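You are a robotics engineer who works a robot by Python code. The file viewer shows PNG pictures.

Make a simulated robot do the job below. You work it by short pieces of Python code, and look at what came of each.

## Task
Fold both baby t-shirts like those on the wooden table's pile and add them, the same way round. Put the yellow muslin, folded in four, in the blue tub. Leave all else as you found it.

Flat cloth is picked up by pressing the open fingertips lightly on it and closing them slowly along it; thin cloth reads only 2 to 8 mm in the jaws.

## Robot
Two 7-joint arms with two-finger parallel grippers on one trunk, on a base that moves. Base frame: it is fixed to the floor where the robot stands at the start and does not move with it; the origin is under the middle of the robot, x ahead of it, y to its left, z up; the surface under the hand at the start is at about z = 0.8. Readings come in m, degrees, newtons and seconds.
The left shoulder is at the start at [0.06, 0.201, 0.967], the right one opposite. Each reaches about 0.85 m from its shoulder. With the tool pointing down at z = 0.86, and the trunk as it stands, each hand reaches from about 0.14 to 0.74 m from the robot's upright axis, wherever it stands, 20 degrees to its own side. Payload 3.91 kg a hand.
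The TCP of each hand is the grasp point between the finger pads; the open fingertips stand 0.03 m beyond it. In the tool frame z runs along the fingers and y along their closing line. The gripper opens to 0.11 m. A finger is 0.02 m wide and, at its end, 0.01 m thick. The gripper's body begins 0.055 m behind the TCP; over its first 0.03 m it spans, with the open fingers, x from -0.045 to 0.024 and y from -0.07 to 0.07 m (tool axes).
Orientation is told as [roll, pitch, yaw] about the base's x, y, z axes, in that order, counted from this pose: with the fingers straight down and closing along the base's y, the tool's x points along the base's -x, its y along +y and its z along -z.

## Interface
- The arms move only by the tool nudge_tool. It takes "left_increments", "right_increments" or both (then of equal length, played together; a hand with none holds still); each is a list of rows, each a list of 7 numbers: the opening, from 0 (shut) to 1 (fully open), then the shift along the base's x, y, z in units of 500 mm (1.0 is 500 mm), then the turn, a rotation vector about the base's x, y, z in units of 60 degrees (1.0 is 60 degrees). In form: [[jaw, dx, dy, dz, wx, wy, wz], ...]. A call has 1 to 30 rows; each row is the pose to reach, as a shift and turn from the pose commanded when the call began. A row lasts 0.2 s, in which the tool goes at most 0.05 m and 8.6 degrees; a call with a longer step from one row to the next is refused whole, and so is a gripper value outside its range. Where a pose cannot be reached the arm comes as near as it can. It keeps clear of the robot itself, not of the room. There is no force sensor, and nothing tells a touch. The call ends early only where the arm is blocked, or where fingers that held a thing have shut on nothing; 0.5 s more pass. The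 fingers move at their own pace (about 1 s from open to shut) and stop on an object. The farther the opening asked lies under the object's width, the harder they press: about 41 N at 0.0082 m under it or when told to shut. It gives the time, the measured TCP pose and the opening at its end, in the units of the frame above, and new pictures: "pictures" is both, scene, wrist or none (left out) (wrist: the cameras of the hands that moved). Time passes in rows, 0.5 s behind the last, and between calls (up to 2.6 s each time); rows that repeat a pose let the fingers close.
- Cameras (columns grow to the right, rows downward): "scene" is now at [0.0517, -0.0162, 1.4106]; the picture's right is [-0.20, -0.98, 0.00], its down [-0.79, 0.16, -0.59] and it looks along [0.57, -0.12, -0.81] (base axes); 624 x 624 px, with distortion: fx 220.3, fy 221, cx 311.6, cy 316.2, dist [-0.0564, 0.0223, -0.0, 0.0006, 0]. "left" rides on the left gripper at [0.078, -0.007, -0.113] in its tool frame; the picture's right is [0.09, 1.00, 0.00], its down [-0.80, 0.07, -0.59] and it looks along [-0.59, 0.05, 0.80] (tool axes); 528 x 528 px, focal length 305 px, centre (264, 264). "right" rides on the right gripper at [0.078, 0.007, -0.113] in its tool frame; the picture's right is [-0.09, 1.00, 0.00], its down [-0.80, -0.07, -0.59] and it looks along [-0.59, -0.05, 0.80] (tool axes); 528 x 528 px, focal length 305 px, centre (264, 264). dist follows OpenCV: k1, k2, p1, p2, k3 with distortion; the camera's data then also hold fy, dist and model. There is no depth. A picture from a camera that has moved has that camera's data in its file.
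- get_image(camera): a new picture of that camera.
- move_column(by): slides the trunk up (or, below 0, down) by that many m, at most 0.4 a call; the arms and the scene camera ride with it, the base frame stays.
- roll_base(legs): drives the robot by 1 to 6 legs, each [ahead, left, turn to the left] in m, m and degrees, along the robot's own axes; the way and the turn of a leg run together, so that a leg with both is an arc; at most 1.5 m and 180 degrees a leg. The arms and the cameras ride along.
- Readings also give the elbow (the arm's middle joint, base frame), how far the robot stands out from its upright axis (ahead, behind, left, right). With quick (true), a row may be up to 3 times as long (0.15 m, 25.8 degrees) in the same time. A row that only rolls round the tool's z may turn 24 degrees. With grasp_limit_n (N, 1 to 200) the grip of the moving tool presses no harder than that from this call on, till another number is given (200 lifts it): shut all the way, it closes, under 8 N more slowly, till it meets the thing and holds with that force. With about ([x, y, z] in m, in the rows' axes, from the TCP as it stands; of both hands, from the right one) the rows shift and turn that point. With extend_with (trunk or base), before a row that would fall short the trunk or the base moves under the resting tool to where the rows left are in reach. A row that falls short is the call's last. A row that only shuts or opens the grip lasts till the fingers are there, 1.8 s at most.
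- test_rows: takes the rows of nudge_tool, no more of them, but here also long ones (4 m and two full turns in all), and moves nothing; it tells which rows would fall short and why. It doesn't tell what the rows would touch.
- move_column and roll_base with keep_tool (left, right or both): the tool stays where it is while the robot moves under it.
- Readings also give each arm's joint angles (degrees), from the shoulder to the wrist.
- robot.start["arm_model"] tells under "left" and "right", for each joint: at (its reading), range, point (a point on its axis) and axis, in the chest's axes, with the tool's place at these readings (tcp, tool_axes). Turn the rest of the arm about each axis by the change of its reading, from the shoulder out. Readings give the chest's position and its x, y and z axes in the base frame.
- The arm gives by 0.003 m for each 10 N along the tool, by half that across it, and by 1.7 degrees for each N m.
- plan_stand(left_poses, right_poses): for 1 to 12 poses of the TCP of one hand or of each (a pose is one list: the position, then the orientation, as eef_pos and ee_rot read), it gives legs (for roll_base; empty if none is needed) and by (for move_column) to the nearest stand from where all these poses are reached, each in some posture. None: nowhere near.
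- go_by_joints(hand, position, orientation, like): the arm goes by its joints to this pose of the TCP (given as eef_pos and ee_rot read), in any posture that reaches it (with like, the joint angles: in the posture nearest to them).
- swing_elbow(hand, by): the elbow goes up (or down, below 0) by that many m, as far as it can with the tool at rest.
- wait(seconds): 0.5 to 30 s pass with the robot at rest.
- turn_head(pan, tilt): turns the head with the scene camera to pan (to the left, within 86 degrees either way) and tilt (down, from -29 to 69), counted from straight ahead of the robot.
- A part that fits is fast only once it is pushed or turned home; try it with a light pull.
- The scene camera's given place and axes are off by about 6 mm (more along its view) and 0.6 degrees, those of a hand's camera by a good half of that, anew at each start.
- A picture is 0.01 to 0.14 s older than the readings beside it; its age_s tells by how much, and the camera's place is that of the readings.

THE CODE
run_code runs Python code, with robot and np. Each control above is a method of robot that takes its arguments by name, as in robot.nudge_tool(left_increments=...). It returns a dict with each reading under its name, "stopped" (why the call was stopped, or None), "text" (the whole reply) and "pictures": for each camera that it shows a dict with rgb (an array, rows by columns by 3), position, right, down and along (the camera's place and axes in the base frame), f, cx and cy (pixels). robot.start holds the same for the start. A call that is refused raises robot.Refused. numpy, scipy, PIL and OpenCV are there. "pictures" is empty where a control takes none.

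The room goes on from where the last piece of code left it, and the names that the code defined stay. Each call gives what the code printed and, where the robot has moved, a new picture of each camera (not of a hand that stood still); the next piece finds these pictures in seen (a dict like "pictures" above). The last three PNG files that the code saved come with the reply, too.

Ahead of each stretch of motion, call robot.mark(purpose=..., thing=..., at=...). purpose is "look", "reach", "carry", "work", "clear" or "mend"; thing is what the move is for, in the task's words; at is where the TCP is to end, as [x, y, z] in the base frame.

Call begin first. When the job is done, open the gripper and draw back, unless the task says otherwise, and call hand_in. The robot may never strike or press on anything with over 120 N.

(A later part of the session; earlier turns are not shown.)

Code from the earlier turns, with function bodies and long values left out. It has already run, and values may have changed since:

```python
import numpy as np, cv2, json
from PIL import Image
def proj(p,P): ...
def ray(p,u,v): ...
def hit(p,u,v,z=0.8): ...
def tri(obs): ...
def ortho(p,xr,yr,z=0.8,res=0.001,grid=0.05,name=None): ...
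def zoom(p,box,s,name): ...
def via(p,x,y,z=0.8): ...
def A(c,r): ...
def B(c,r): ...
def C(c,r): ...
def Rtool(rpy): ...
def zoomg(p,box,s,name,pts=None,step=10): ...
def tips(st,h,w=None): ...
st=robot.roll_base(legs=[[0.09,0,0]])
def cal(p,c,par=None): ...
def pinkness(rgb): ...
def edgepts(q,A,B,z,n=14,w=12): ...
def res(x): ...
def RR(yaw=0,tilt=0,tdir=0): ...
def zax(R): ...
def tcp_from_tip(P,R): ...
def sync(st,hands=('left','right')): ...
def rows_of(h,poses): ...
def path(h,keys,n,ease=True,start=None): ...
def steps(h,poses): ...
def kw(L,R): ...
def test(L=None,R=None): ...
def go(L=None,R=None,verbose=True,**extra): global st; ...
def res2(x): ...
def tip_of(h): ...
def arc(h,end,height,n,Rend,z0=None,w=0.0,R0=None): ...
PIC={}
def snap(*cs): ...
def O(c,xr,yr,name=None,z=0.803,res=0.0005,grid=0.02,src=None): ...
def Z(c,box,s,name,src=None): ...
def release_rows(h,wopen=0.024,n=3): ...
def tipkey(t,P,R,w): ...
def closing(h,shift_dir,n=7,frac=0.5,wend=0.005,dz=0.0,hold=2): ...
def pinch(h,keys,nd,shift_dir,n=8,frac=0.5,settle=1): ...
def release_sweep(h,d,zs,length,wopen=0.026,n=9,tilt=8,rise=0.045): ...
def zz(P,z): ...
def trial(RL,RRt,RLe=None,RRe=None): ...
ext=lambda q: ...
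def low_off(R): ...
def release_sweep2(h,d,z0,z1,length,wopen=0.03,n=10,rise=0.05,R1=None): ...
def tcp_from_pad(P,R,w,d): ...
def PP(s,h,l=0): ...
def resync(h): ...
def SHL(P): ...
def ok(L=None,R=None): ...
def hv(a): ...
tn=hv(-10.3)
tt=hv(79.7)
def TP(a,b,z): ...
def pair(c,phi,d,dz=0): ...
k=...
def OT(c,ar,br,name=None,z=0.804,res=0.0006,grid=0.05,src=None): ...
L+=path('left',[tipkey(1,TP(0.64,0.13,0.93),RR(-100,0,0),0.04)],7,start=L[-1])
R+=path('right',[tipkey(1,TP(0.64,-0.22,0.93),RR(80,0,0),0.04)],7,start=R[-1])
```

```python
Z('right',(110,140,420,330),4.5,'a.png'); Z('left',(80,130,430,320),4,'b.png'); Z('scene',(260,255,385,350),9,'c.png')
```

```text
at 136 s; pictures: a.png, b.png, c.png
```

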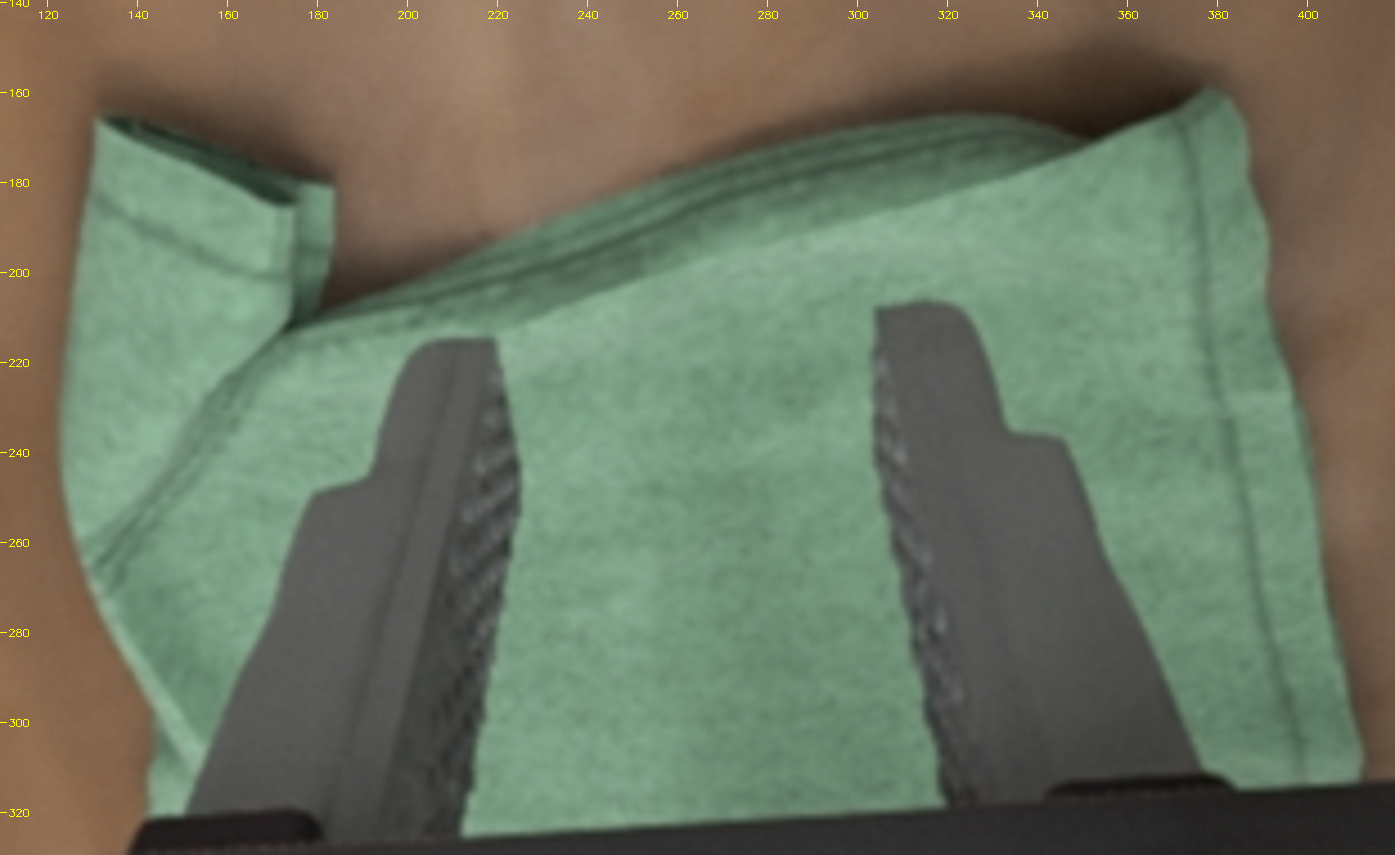

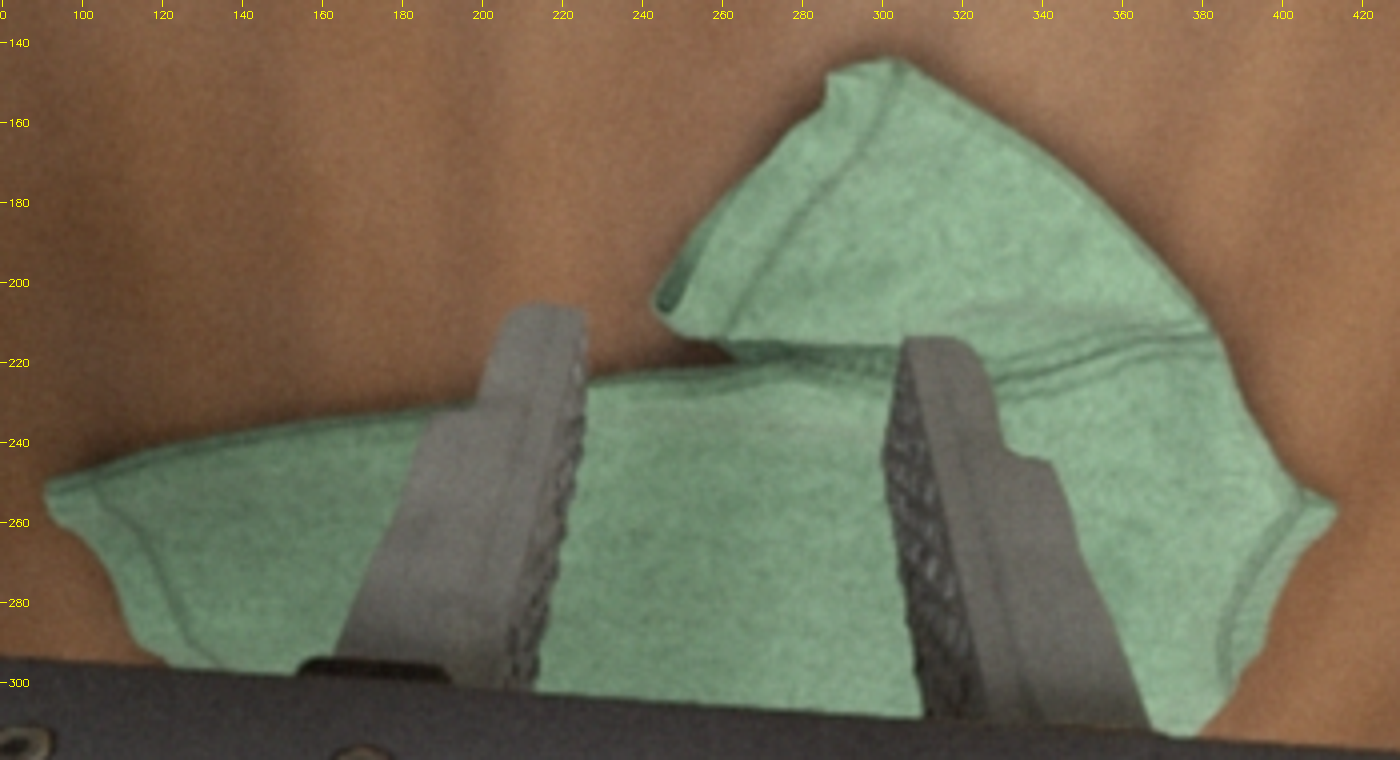

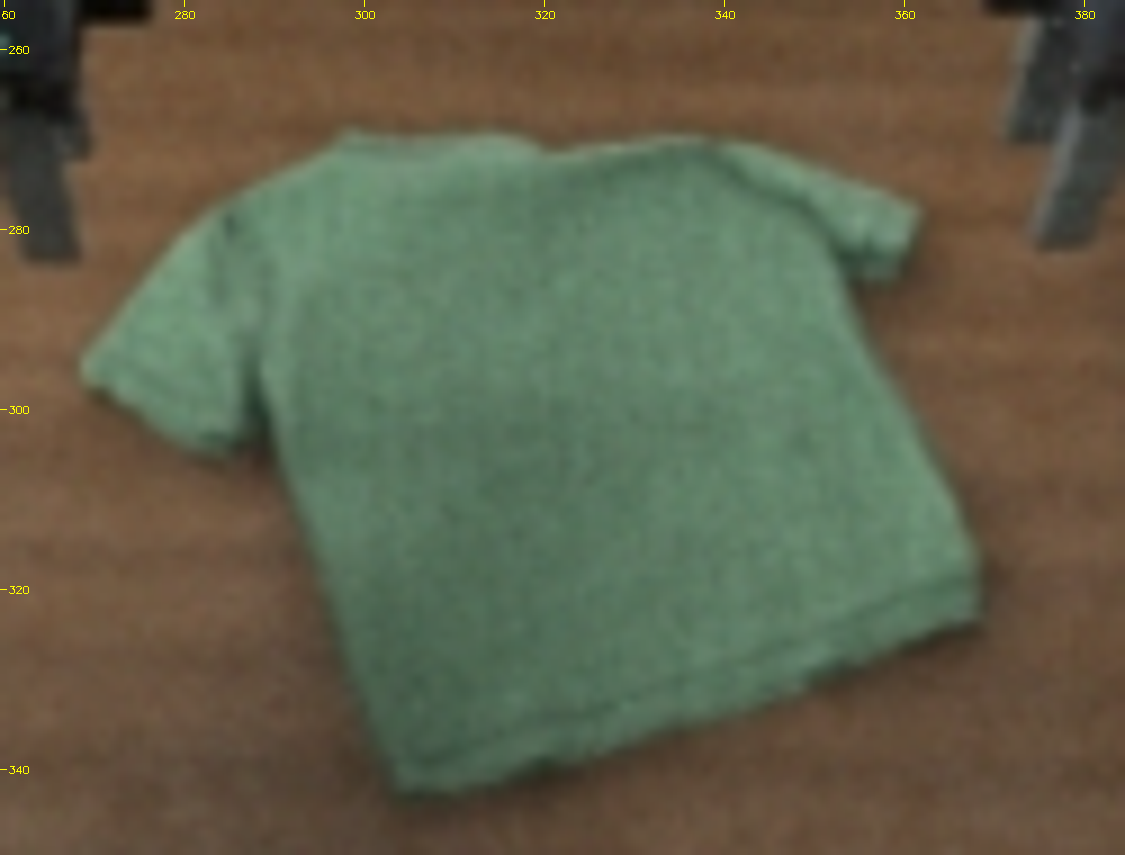

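```python
def hvT(a): return hv(a-10.3)
dn=hvT(-20); Rr=RR(60)
c0=TP(0.768,-0.131,0)
R=pinch('right',[tipkey(0.65,zz(c0,0.85),Rr,0.042),tipkey(1,zz(c0,0.8075),Rr,0.042)],11,-dn,n=7,frac=0.3,settle=0)
if ok(None,R):
    robot.mark(purpose="mend",thing="green baby t-shirt",at=list(map(float,R[-1][0])))
    go(None,R)
    if st['right_gripper_width']>0.0015:
        R=arc('right',TP(0.625,-0.050,0.818),0.06,12,RR(40))
        if ok(None,R):
            robot.mark(purpose="mend",thing="green baby t-shirt",at=list(map(float,R[-1][0])))
            go(None,R)
    snap(); OT('scene',(0.33,0.88),(-0.32,0.28),'a.png'); Z('right',(0,0,528,330),2.5,'b.png')
```

```text
right pos [0.7223, -0.2607, 0.8375] err mm [-0.3 -0.1  1. ] rot [0.3, 0.0, 60.1] w 0.0068 q [-11.4, 58.0, -33.3, 54.9, 8.5, 69.5, -70.2]
right pos [0.6051, -0.16, 0.8482] err mm [-0.9  0.9  1.2] rot [0.0, 0.1, 40.4] w 0.0068 q [-35.1, 45.7, -40.4, 89.6, 9.3, 54.3, -42.0]
at 149 s; pictures: scene, right, a.png, b.png
```

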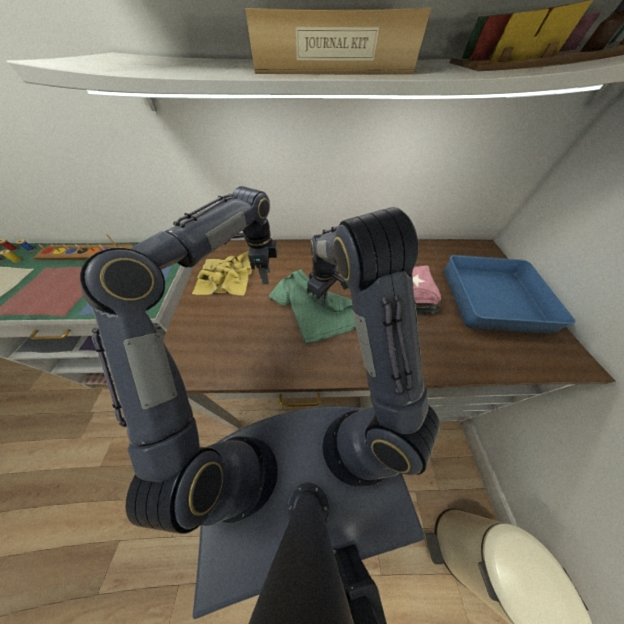

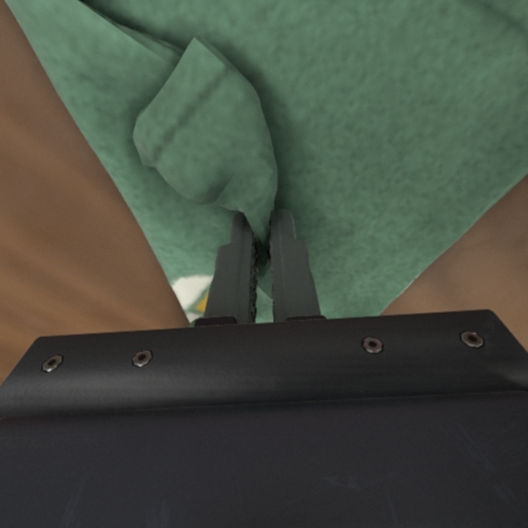

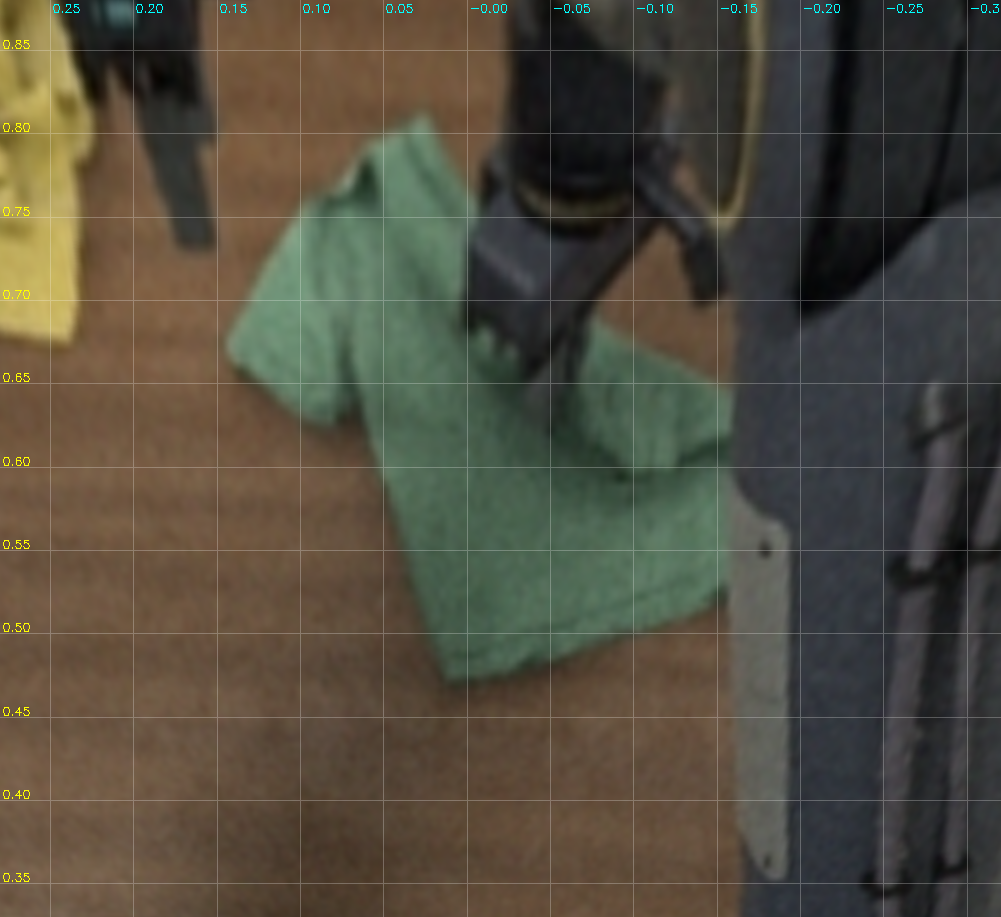

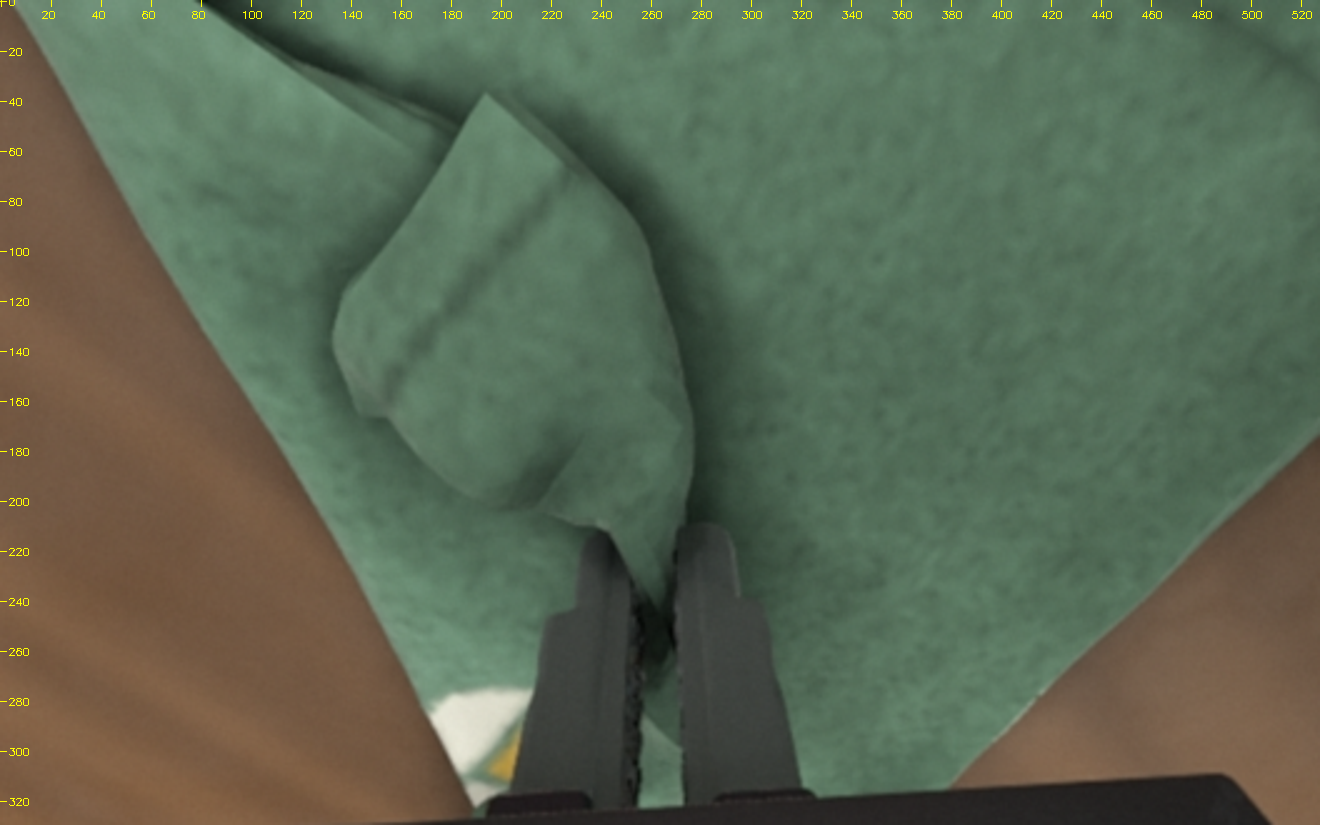

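```python
d_=hvT(140)
R=release_sweep2('right',d_,0.8135,0.8125,0.07,wopen=0.03,n=9,rise=0.05,R1=RR(0,8,130)*RR(40))
R+=path('right',[tipkey(1,TP(0.63,-0.06,0.915),RR(40),0.04)],4,start=R[-1])
if ok(None,R):
    robot.mark(purpose="mend",thing="green baby t-shirt",at=list(map(float,R[-1][0])))
    go(None,R)
    snap(); OT('scene',(0.33,0.88),(-0.32,0.28),'a.png'); OT('right',(0.48,0.84),(-0.24,0.16),'b.png',res=0.0004,grid=0.02,z=0.81)
```

```text
right pos [0.6081, -0.1711, 0.9449] err mm [-1.   0.6  0.9] rot [0.0, 0.2, 40.4] w 0.0407 q [-39.0, 38.1, -43.6, 82.0, 5.3, 69.3, -40.5]
at 153 s; pictures: scene, right, a.png, b.png
```

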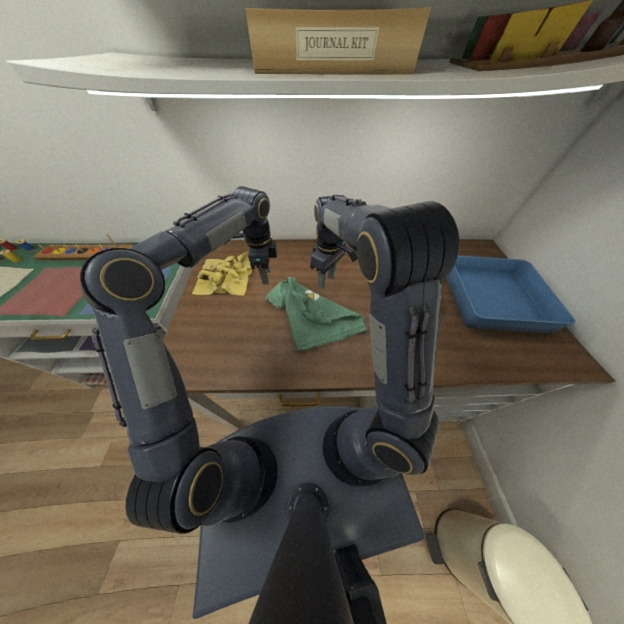

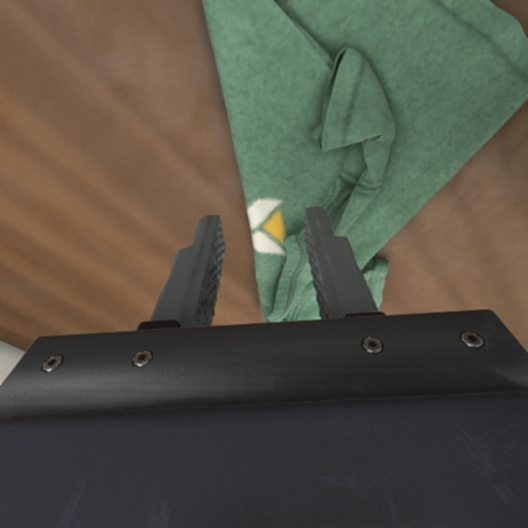

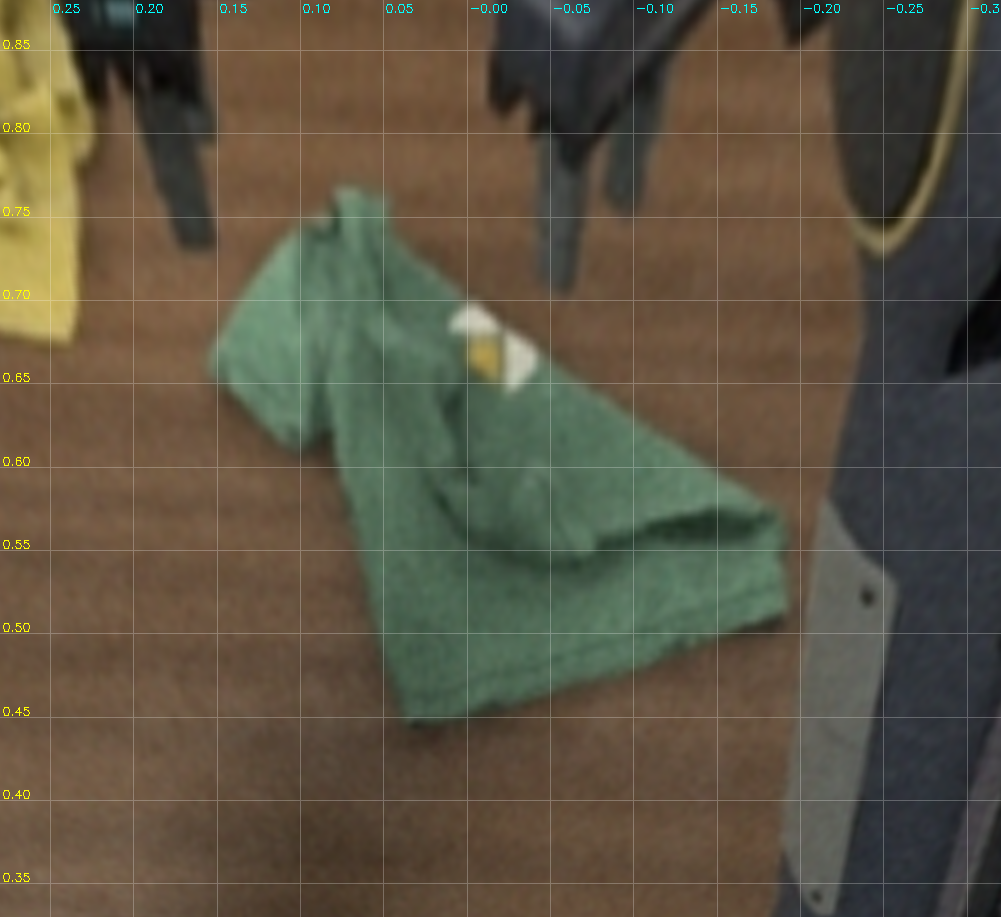

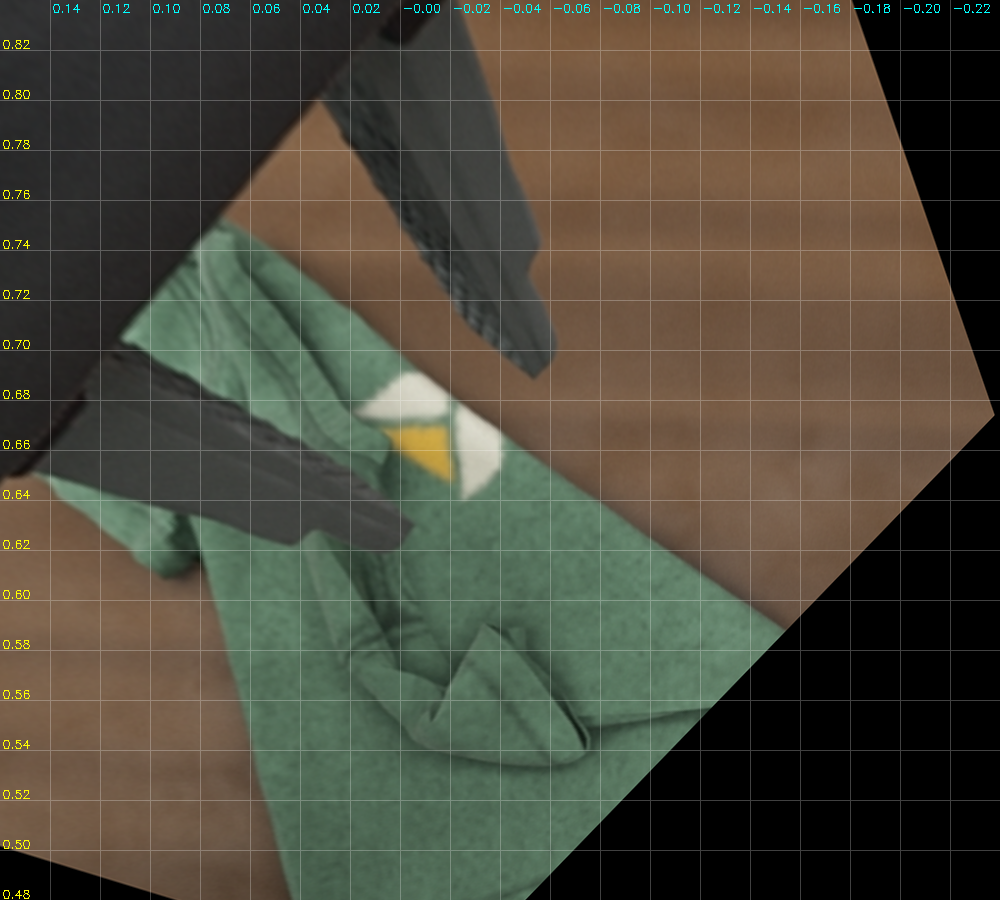

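```python
Z('right',(240,30,420,330),4.5,'a.png'); Z('left',(100,130,400,320),4,'b.png'); Z('scene',(260,265,375,355),10,'c.png')
```

```text
at 153 s; pictures: a.png, b.png, c.png
```

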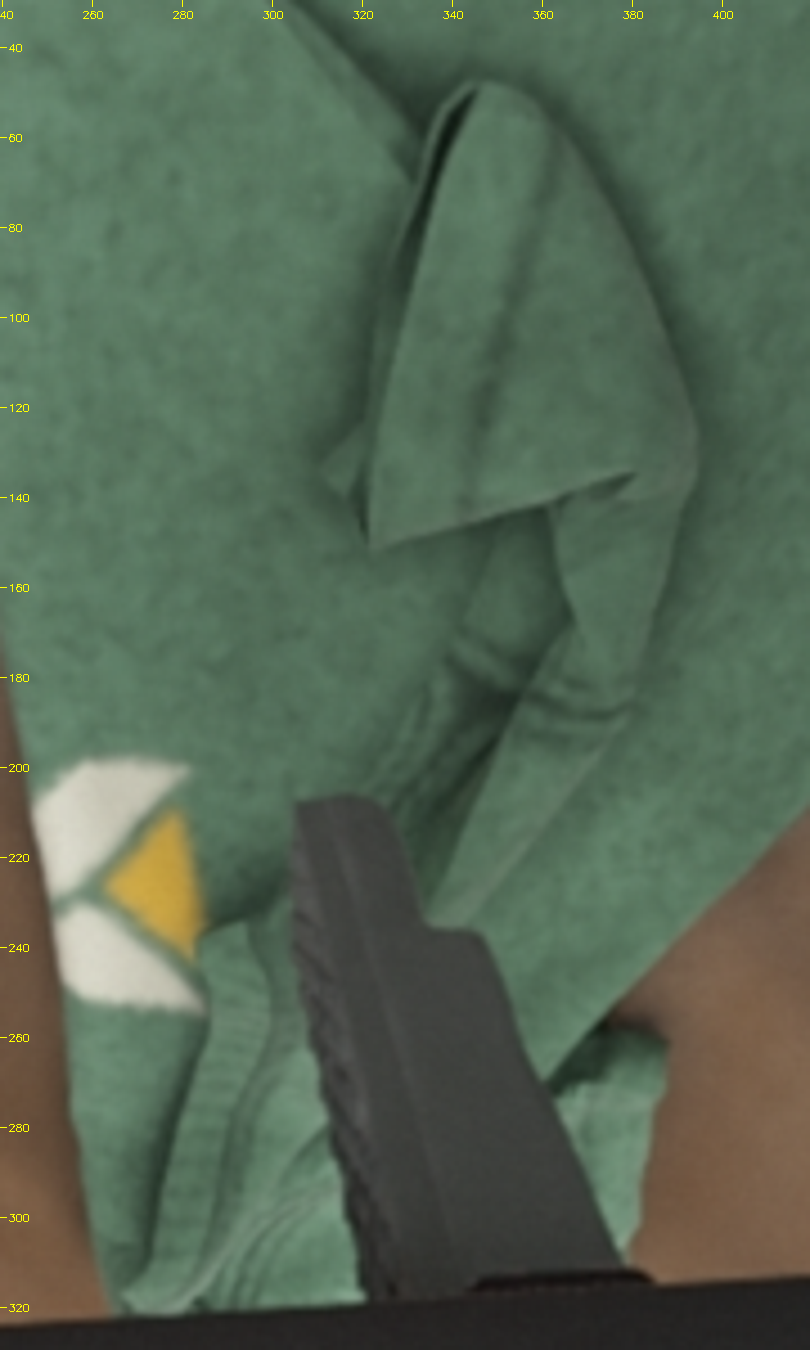

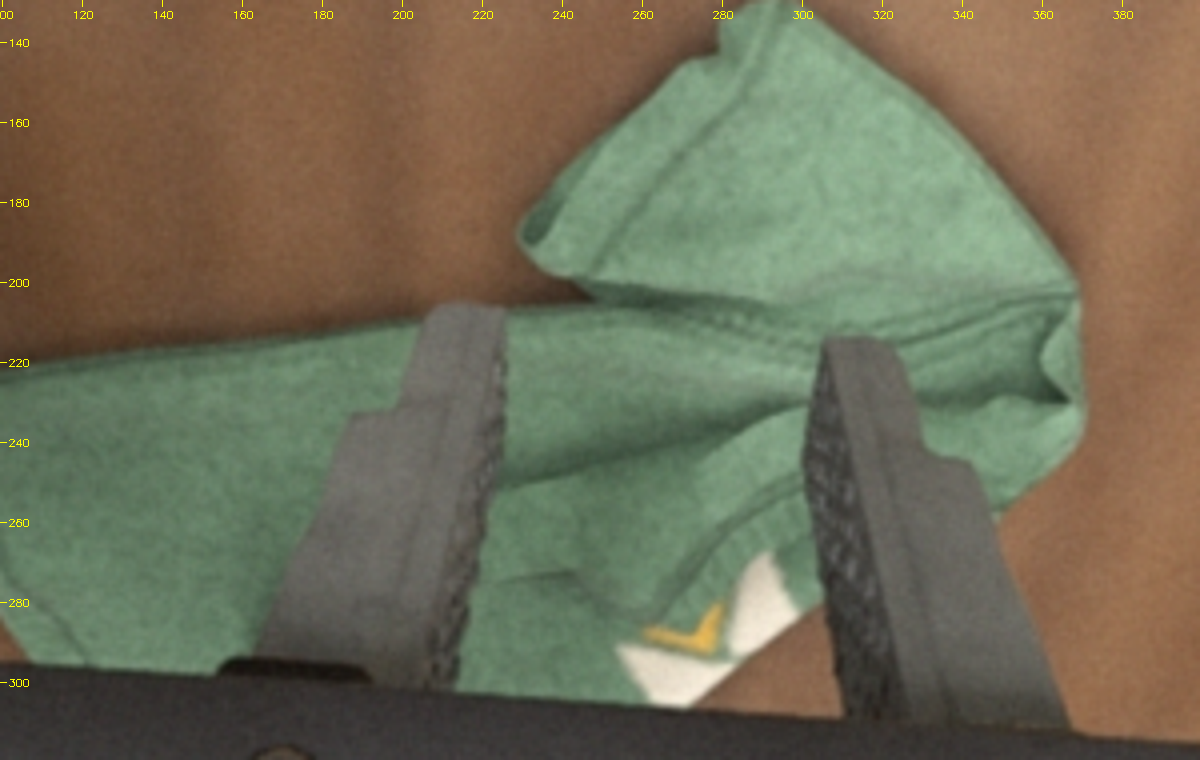

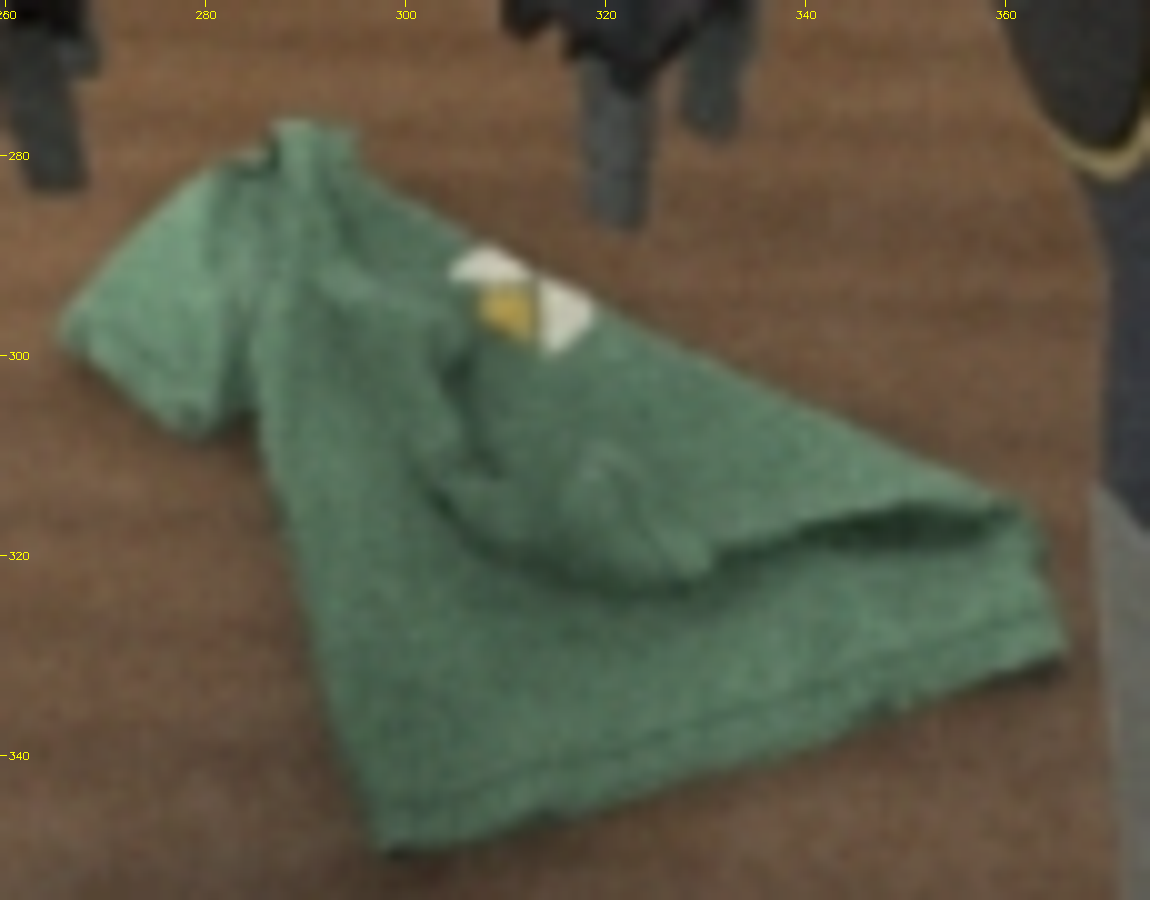

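```python
qa=cal(PIC['right'],'right'); qb=cal(PIC['left'],'left')
def AB(P): return np.round([P@tn,P@tt,P[2]],4)
R=path('right',[tipkey(1,TP(0.615,0.004,0.865),RR(-10),0.04)],8)
L=path('left',[tipkey(1,TP(0.60,0.20,0.93),RR(-85),0.04)],8)
if ok(L,R):
    robot.mark(purpose="mend",thing="green baby t-shirt",at=list(map(float,R[-1][0])))
    go(L,R)
    snap(); OT('right',(0.52,0.78),(-0.12,0.14),'b.png',res=0.0003,grid=0.02,z=0.818); OT('left',(0.52,0.78),(-0.12,0.14),'c.png',res=0.0003,grid=0.02,z=0.818)
    ortho_qa=OT('right',(0.52,0.78),(-0.12,0.14),'a.png',res=0.0003,grid=0.02,z=0.818,src={'right':seen['right']})
```

```text
left pos [0.6252, 0.0891, 0.96] err mm [-0.9 -0.4  1. ] rot [-0.2, -0.1, -85.3] w 0.0405 q [-6.2, 40.5, 23.8, 72.9, -33.5, 80.7, -50.2]
right pos [0.6047, -0.1053, 0.8948] err mm [-1.1  0.7  0.8] rot [0.0, 0.2, -9.5] w 0.0407 q [-48.4, 49.6, -52.4, 84.8, 19.4, 63.9, 7.5]
at 156 s; pictures: scene, right, left, b.png, c.png, a.png
```

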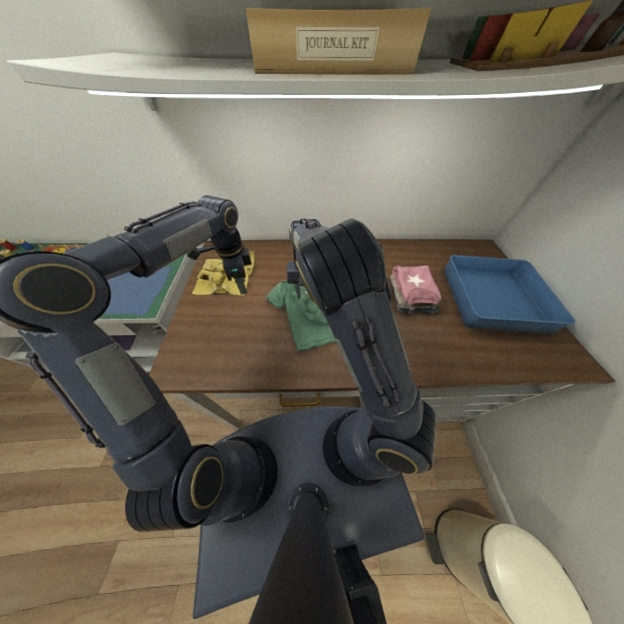

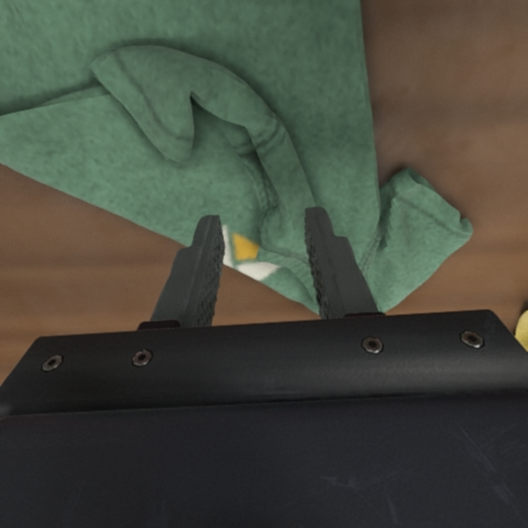

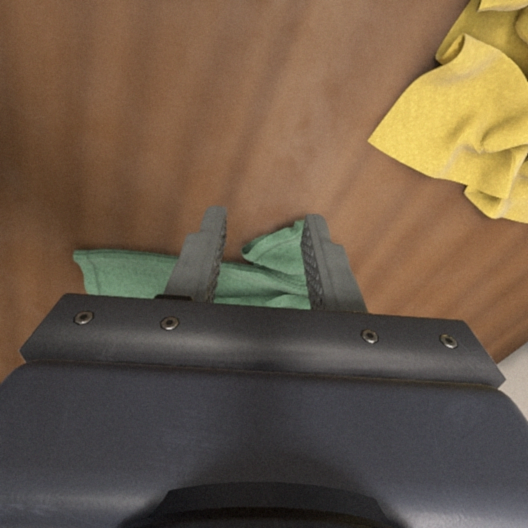

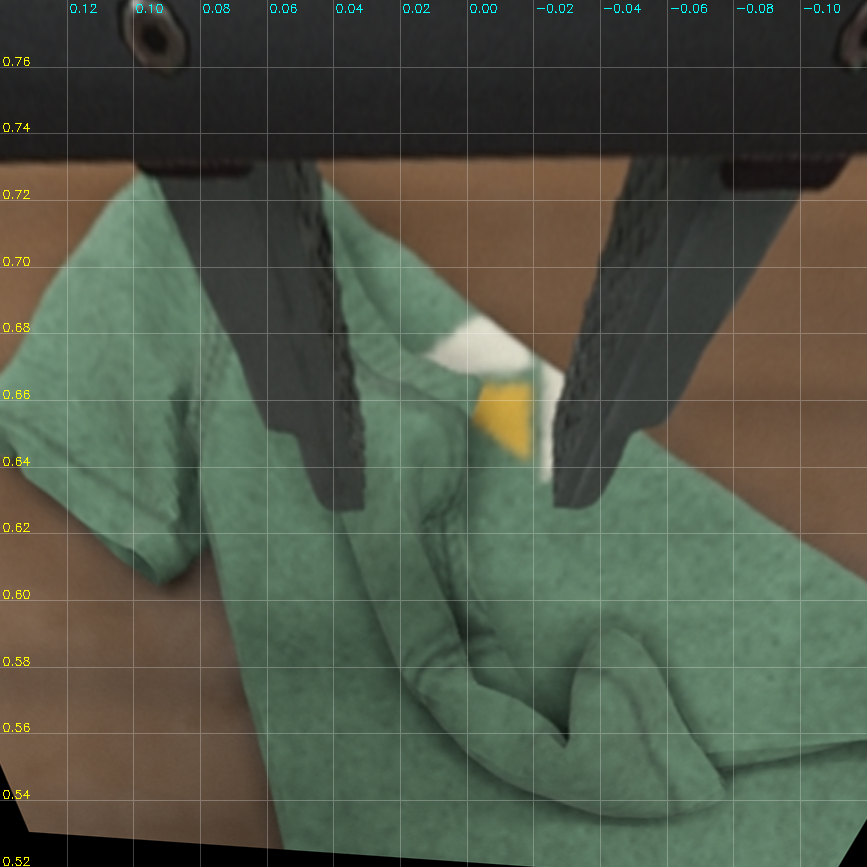

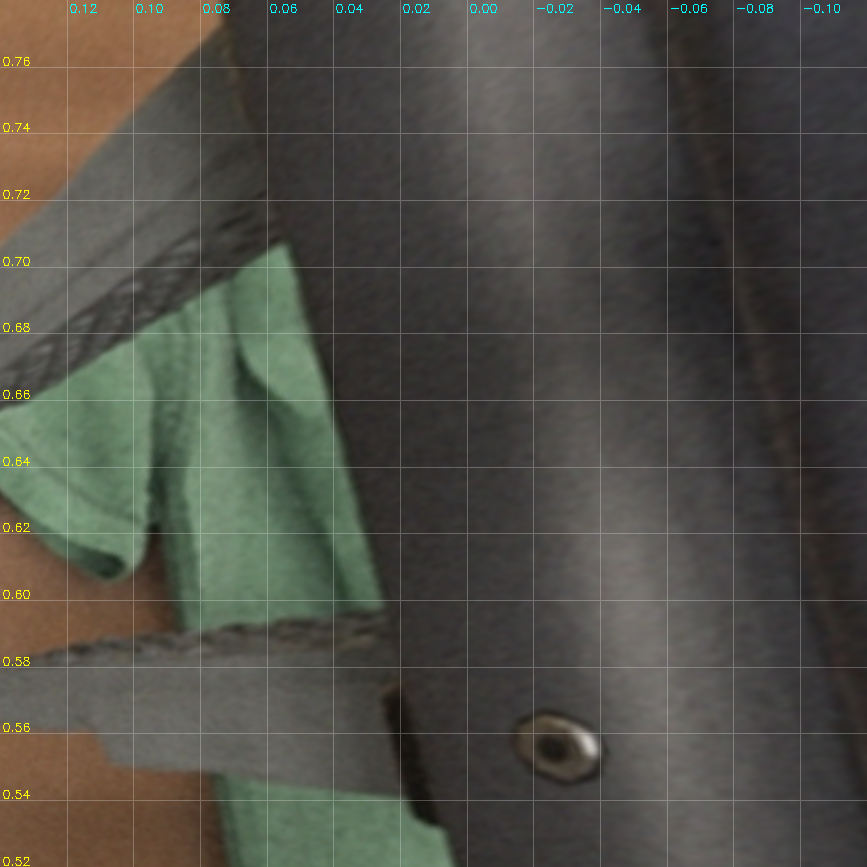

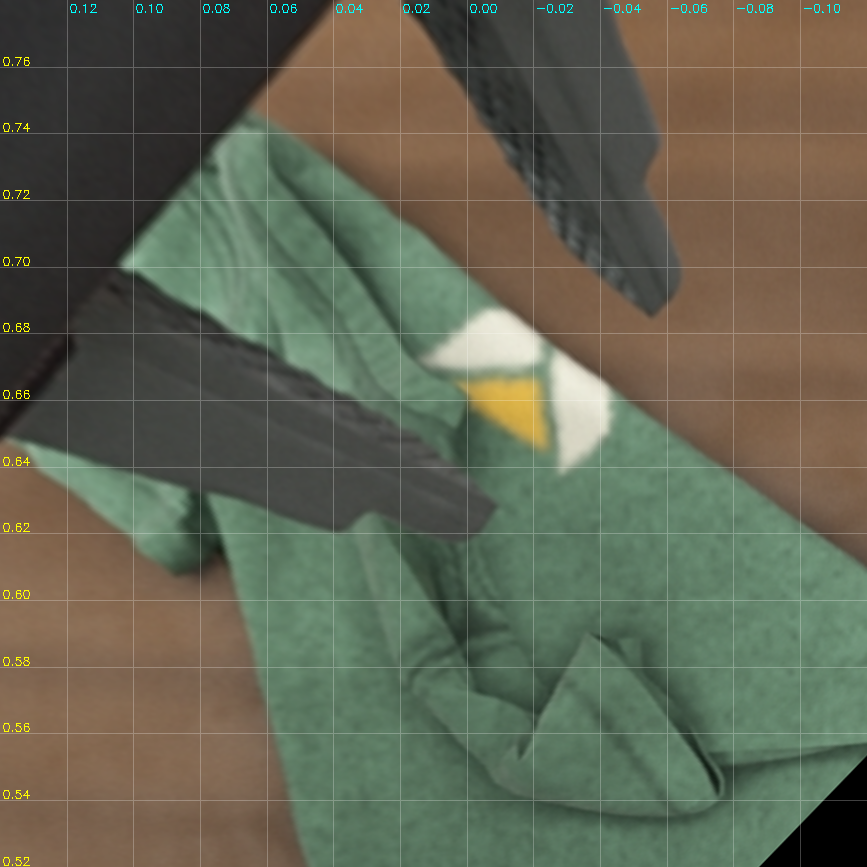

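```python
c0=TP(0.636,0.010,0); Rr=RR(-10)
R=pinch('right',[tipkey(0.55,zz(c0,0.835),Rr,0.036),tipkey(1,zz(c0,0.8095),Rr,0.036)],6,tt,n=7,frac=0.25,settle=0)
if ok(None,R):
    robot.mark(purpose="mend",thing="green baby t-shirt",at=list(map(float,R[-1][0])))
    go(None,R); snap('right'); Z('right',(100,40,420,330),3.5,'a.png')
```

```text
right pos [0.6278, -0.0959, 0.8398] err mm [-1.1  0.4  1.3] rot [-0.1, 0.2, -9.7] w 0.0032 q [-42.9, 56.8, -48.1, 81.6, 22.0, 59.1, 7.3]
at 159 s; pictures: scene, right, a.png
```

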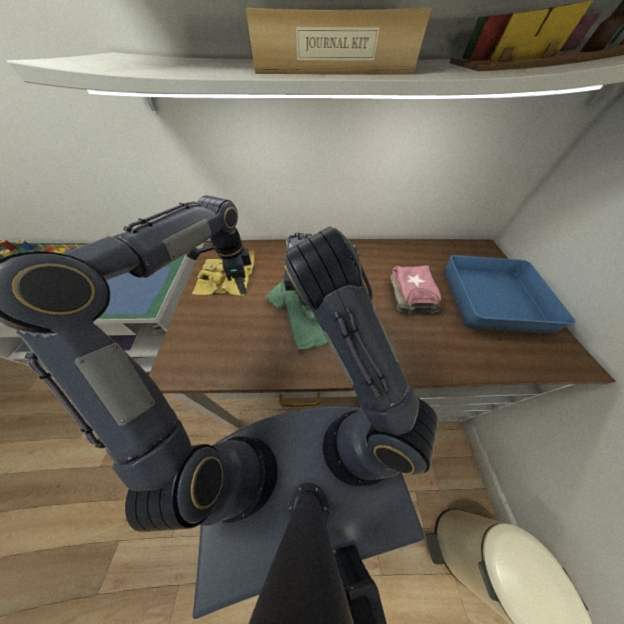

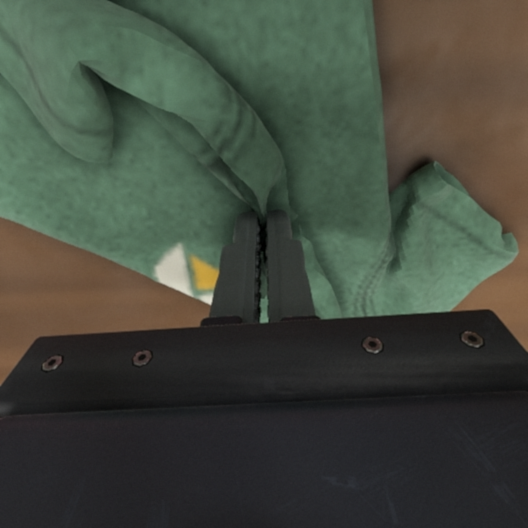

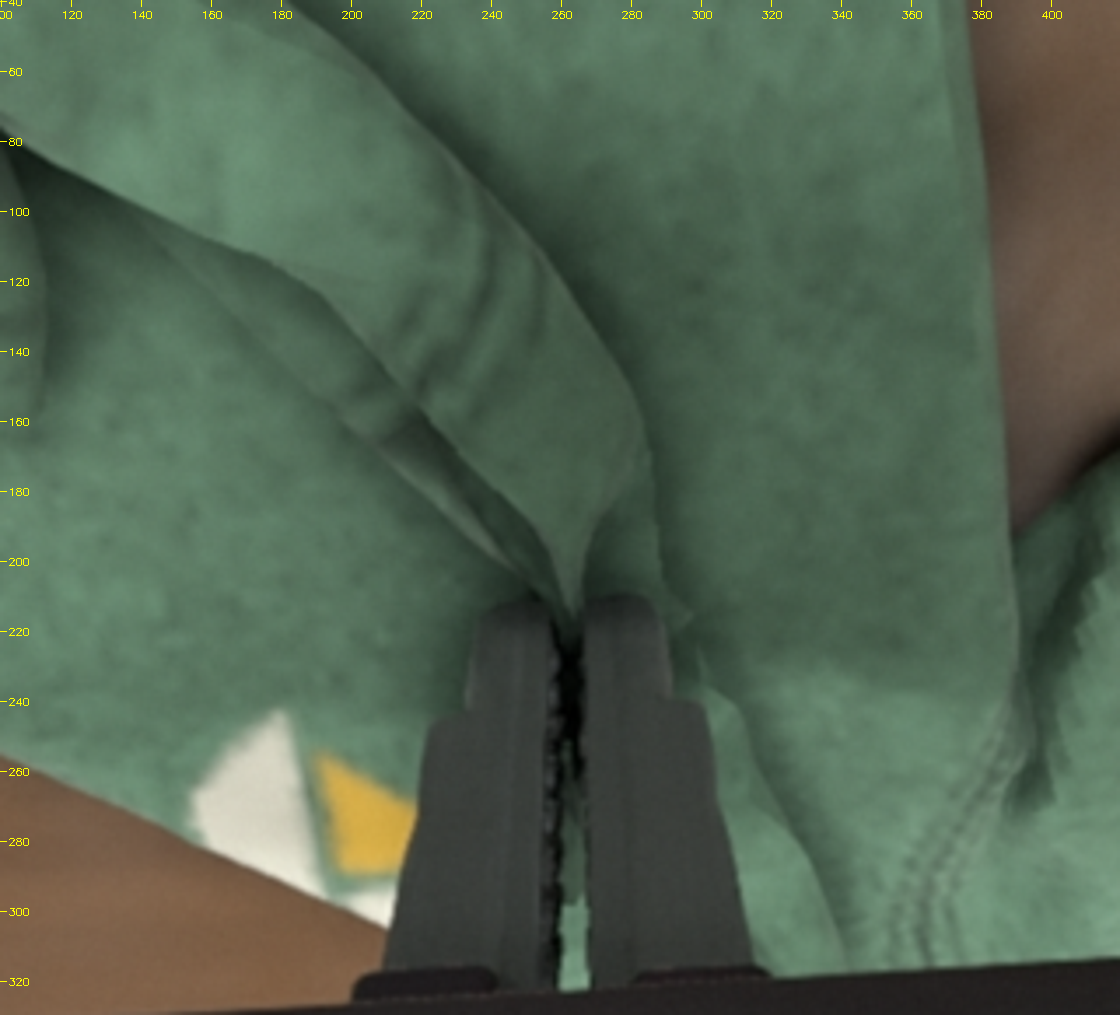

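```python
R=arc('right',TP(0.803,-0.058,0.814),0.088,16,RR(0,8,-15)*RR(72))
if ok(None,R):
    robot.mark(purpose="mend",thing="green baby t-shirt",at=list(map(float,R[-1][0])))
    go(None,R); snap(); OT('scene',(0.33,0.88),(-0.32,0.28),'a.png'); Z('right',(100,0,528,330),3,'b.png')
```

```text
right pos [0.7745, -0.1999, 0.843] err mm [-1.3 -0.3  0.3] rot [-8.0, -0.6, 72.2] w 0.0032 q [-14.6, 63.4, -30.1, 46.4, 5.1, 65.8, -73.6]
at 163 s; pictures: scene, right, a.png, b.png
```

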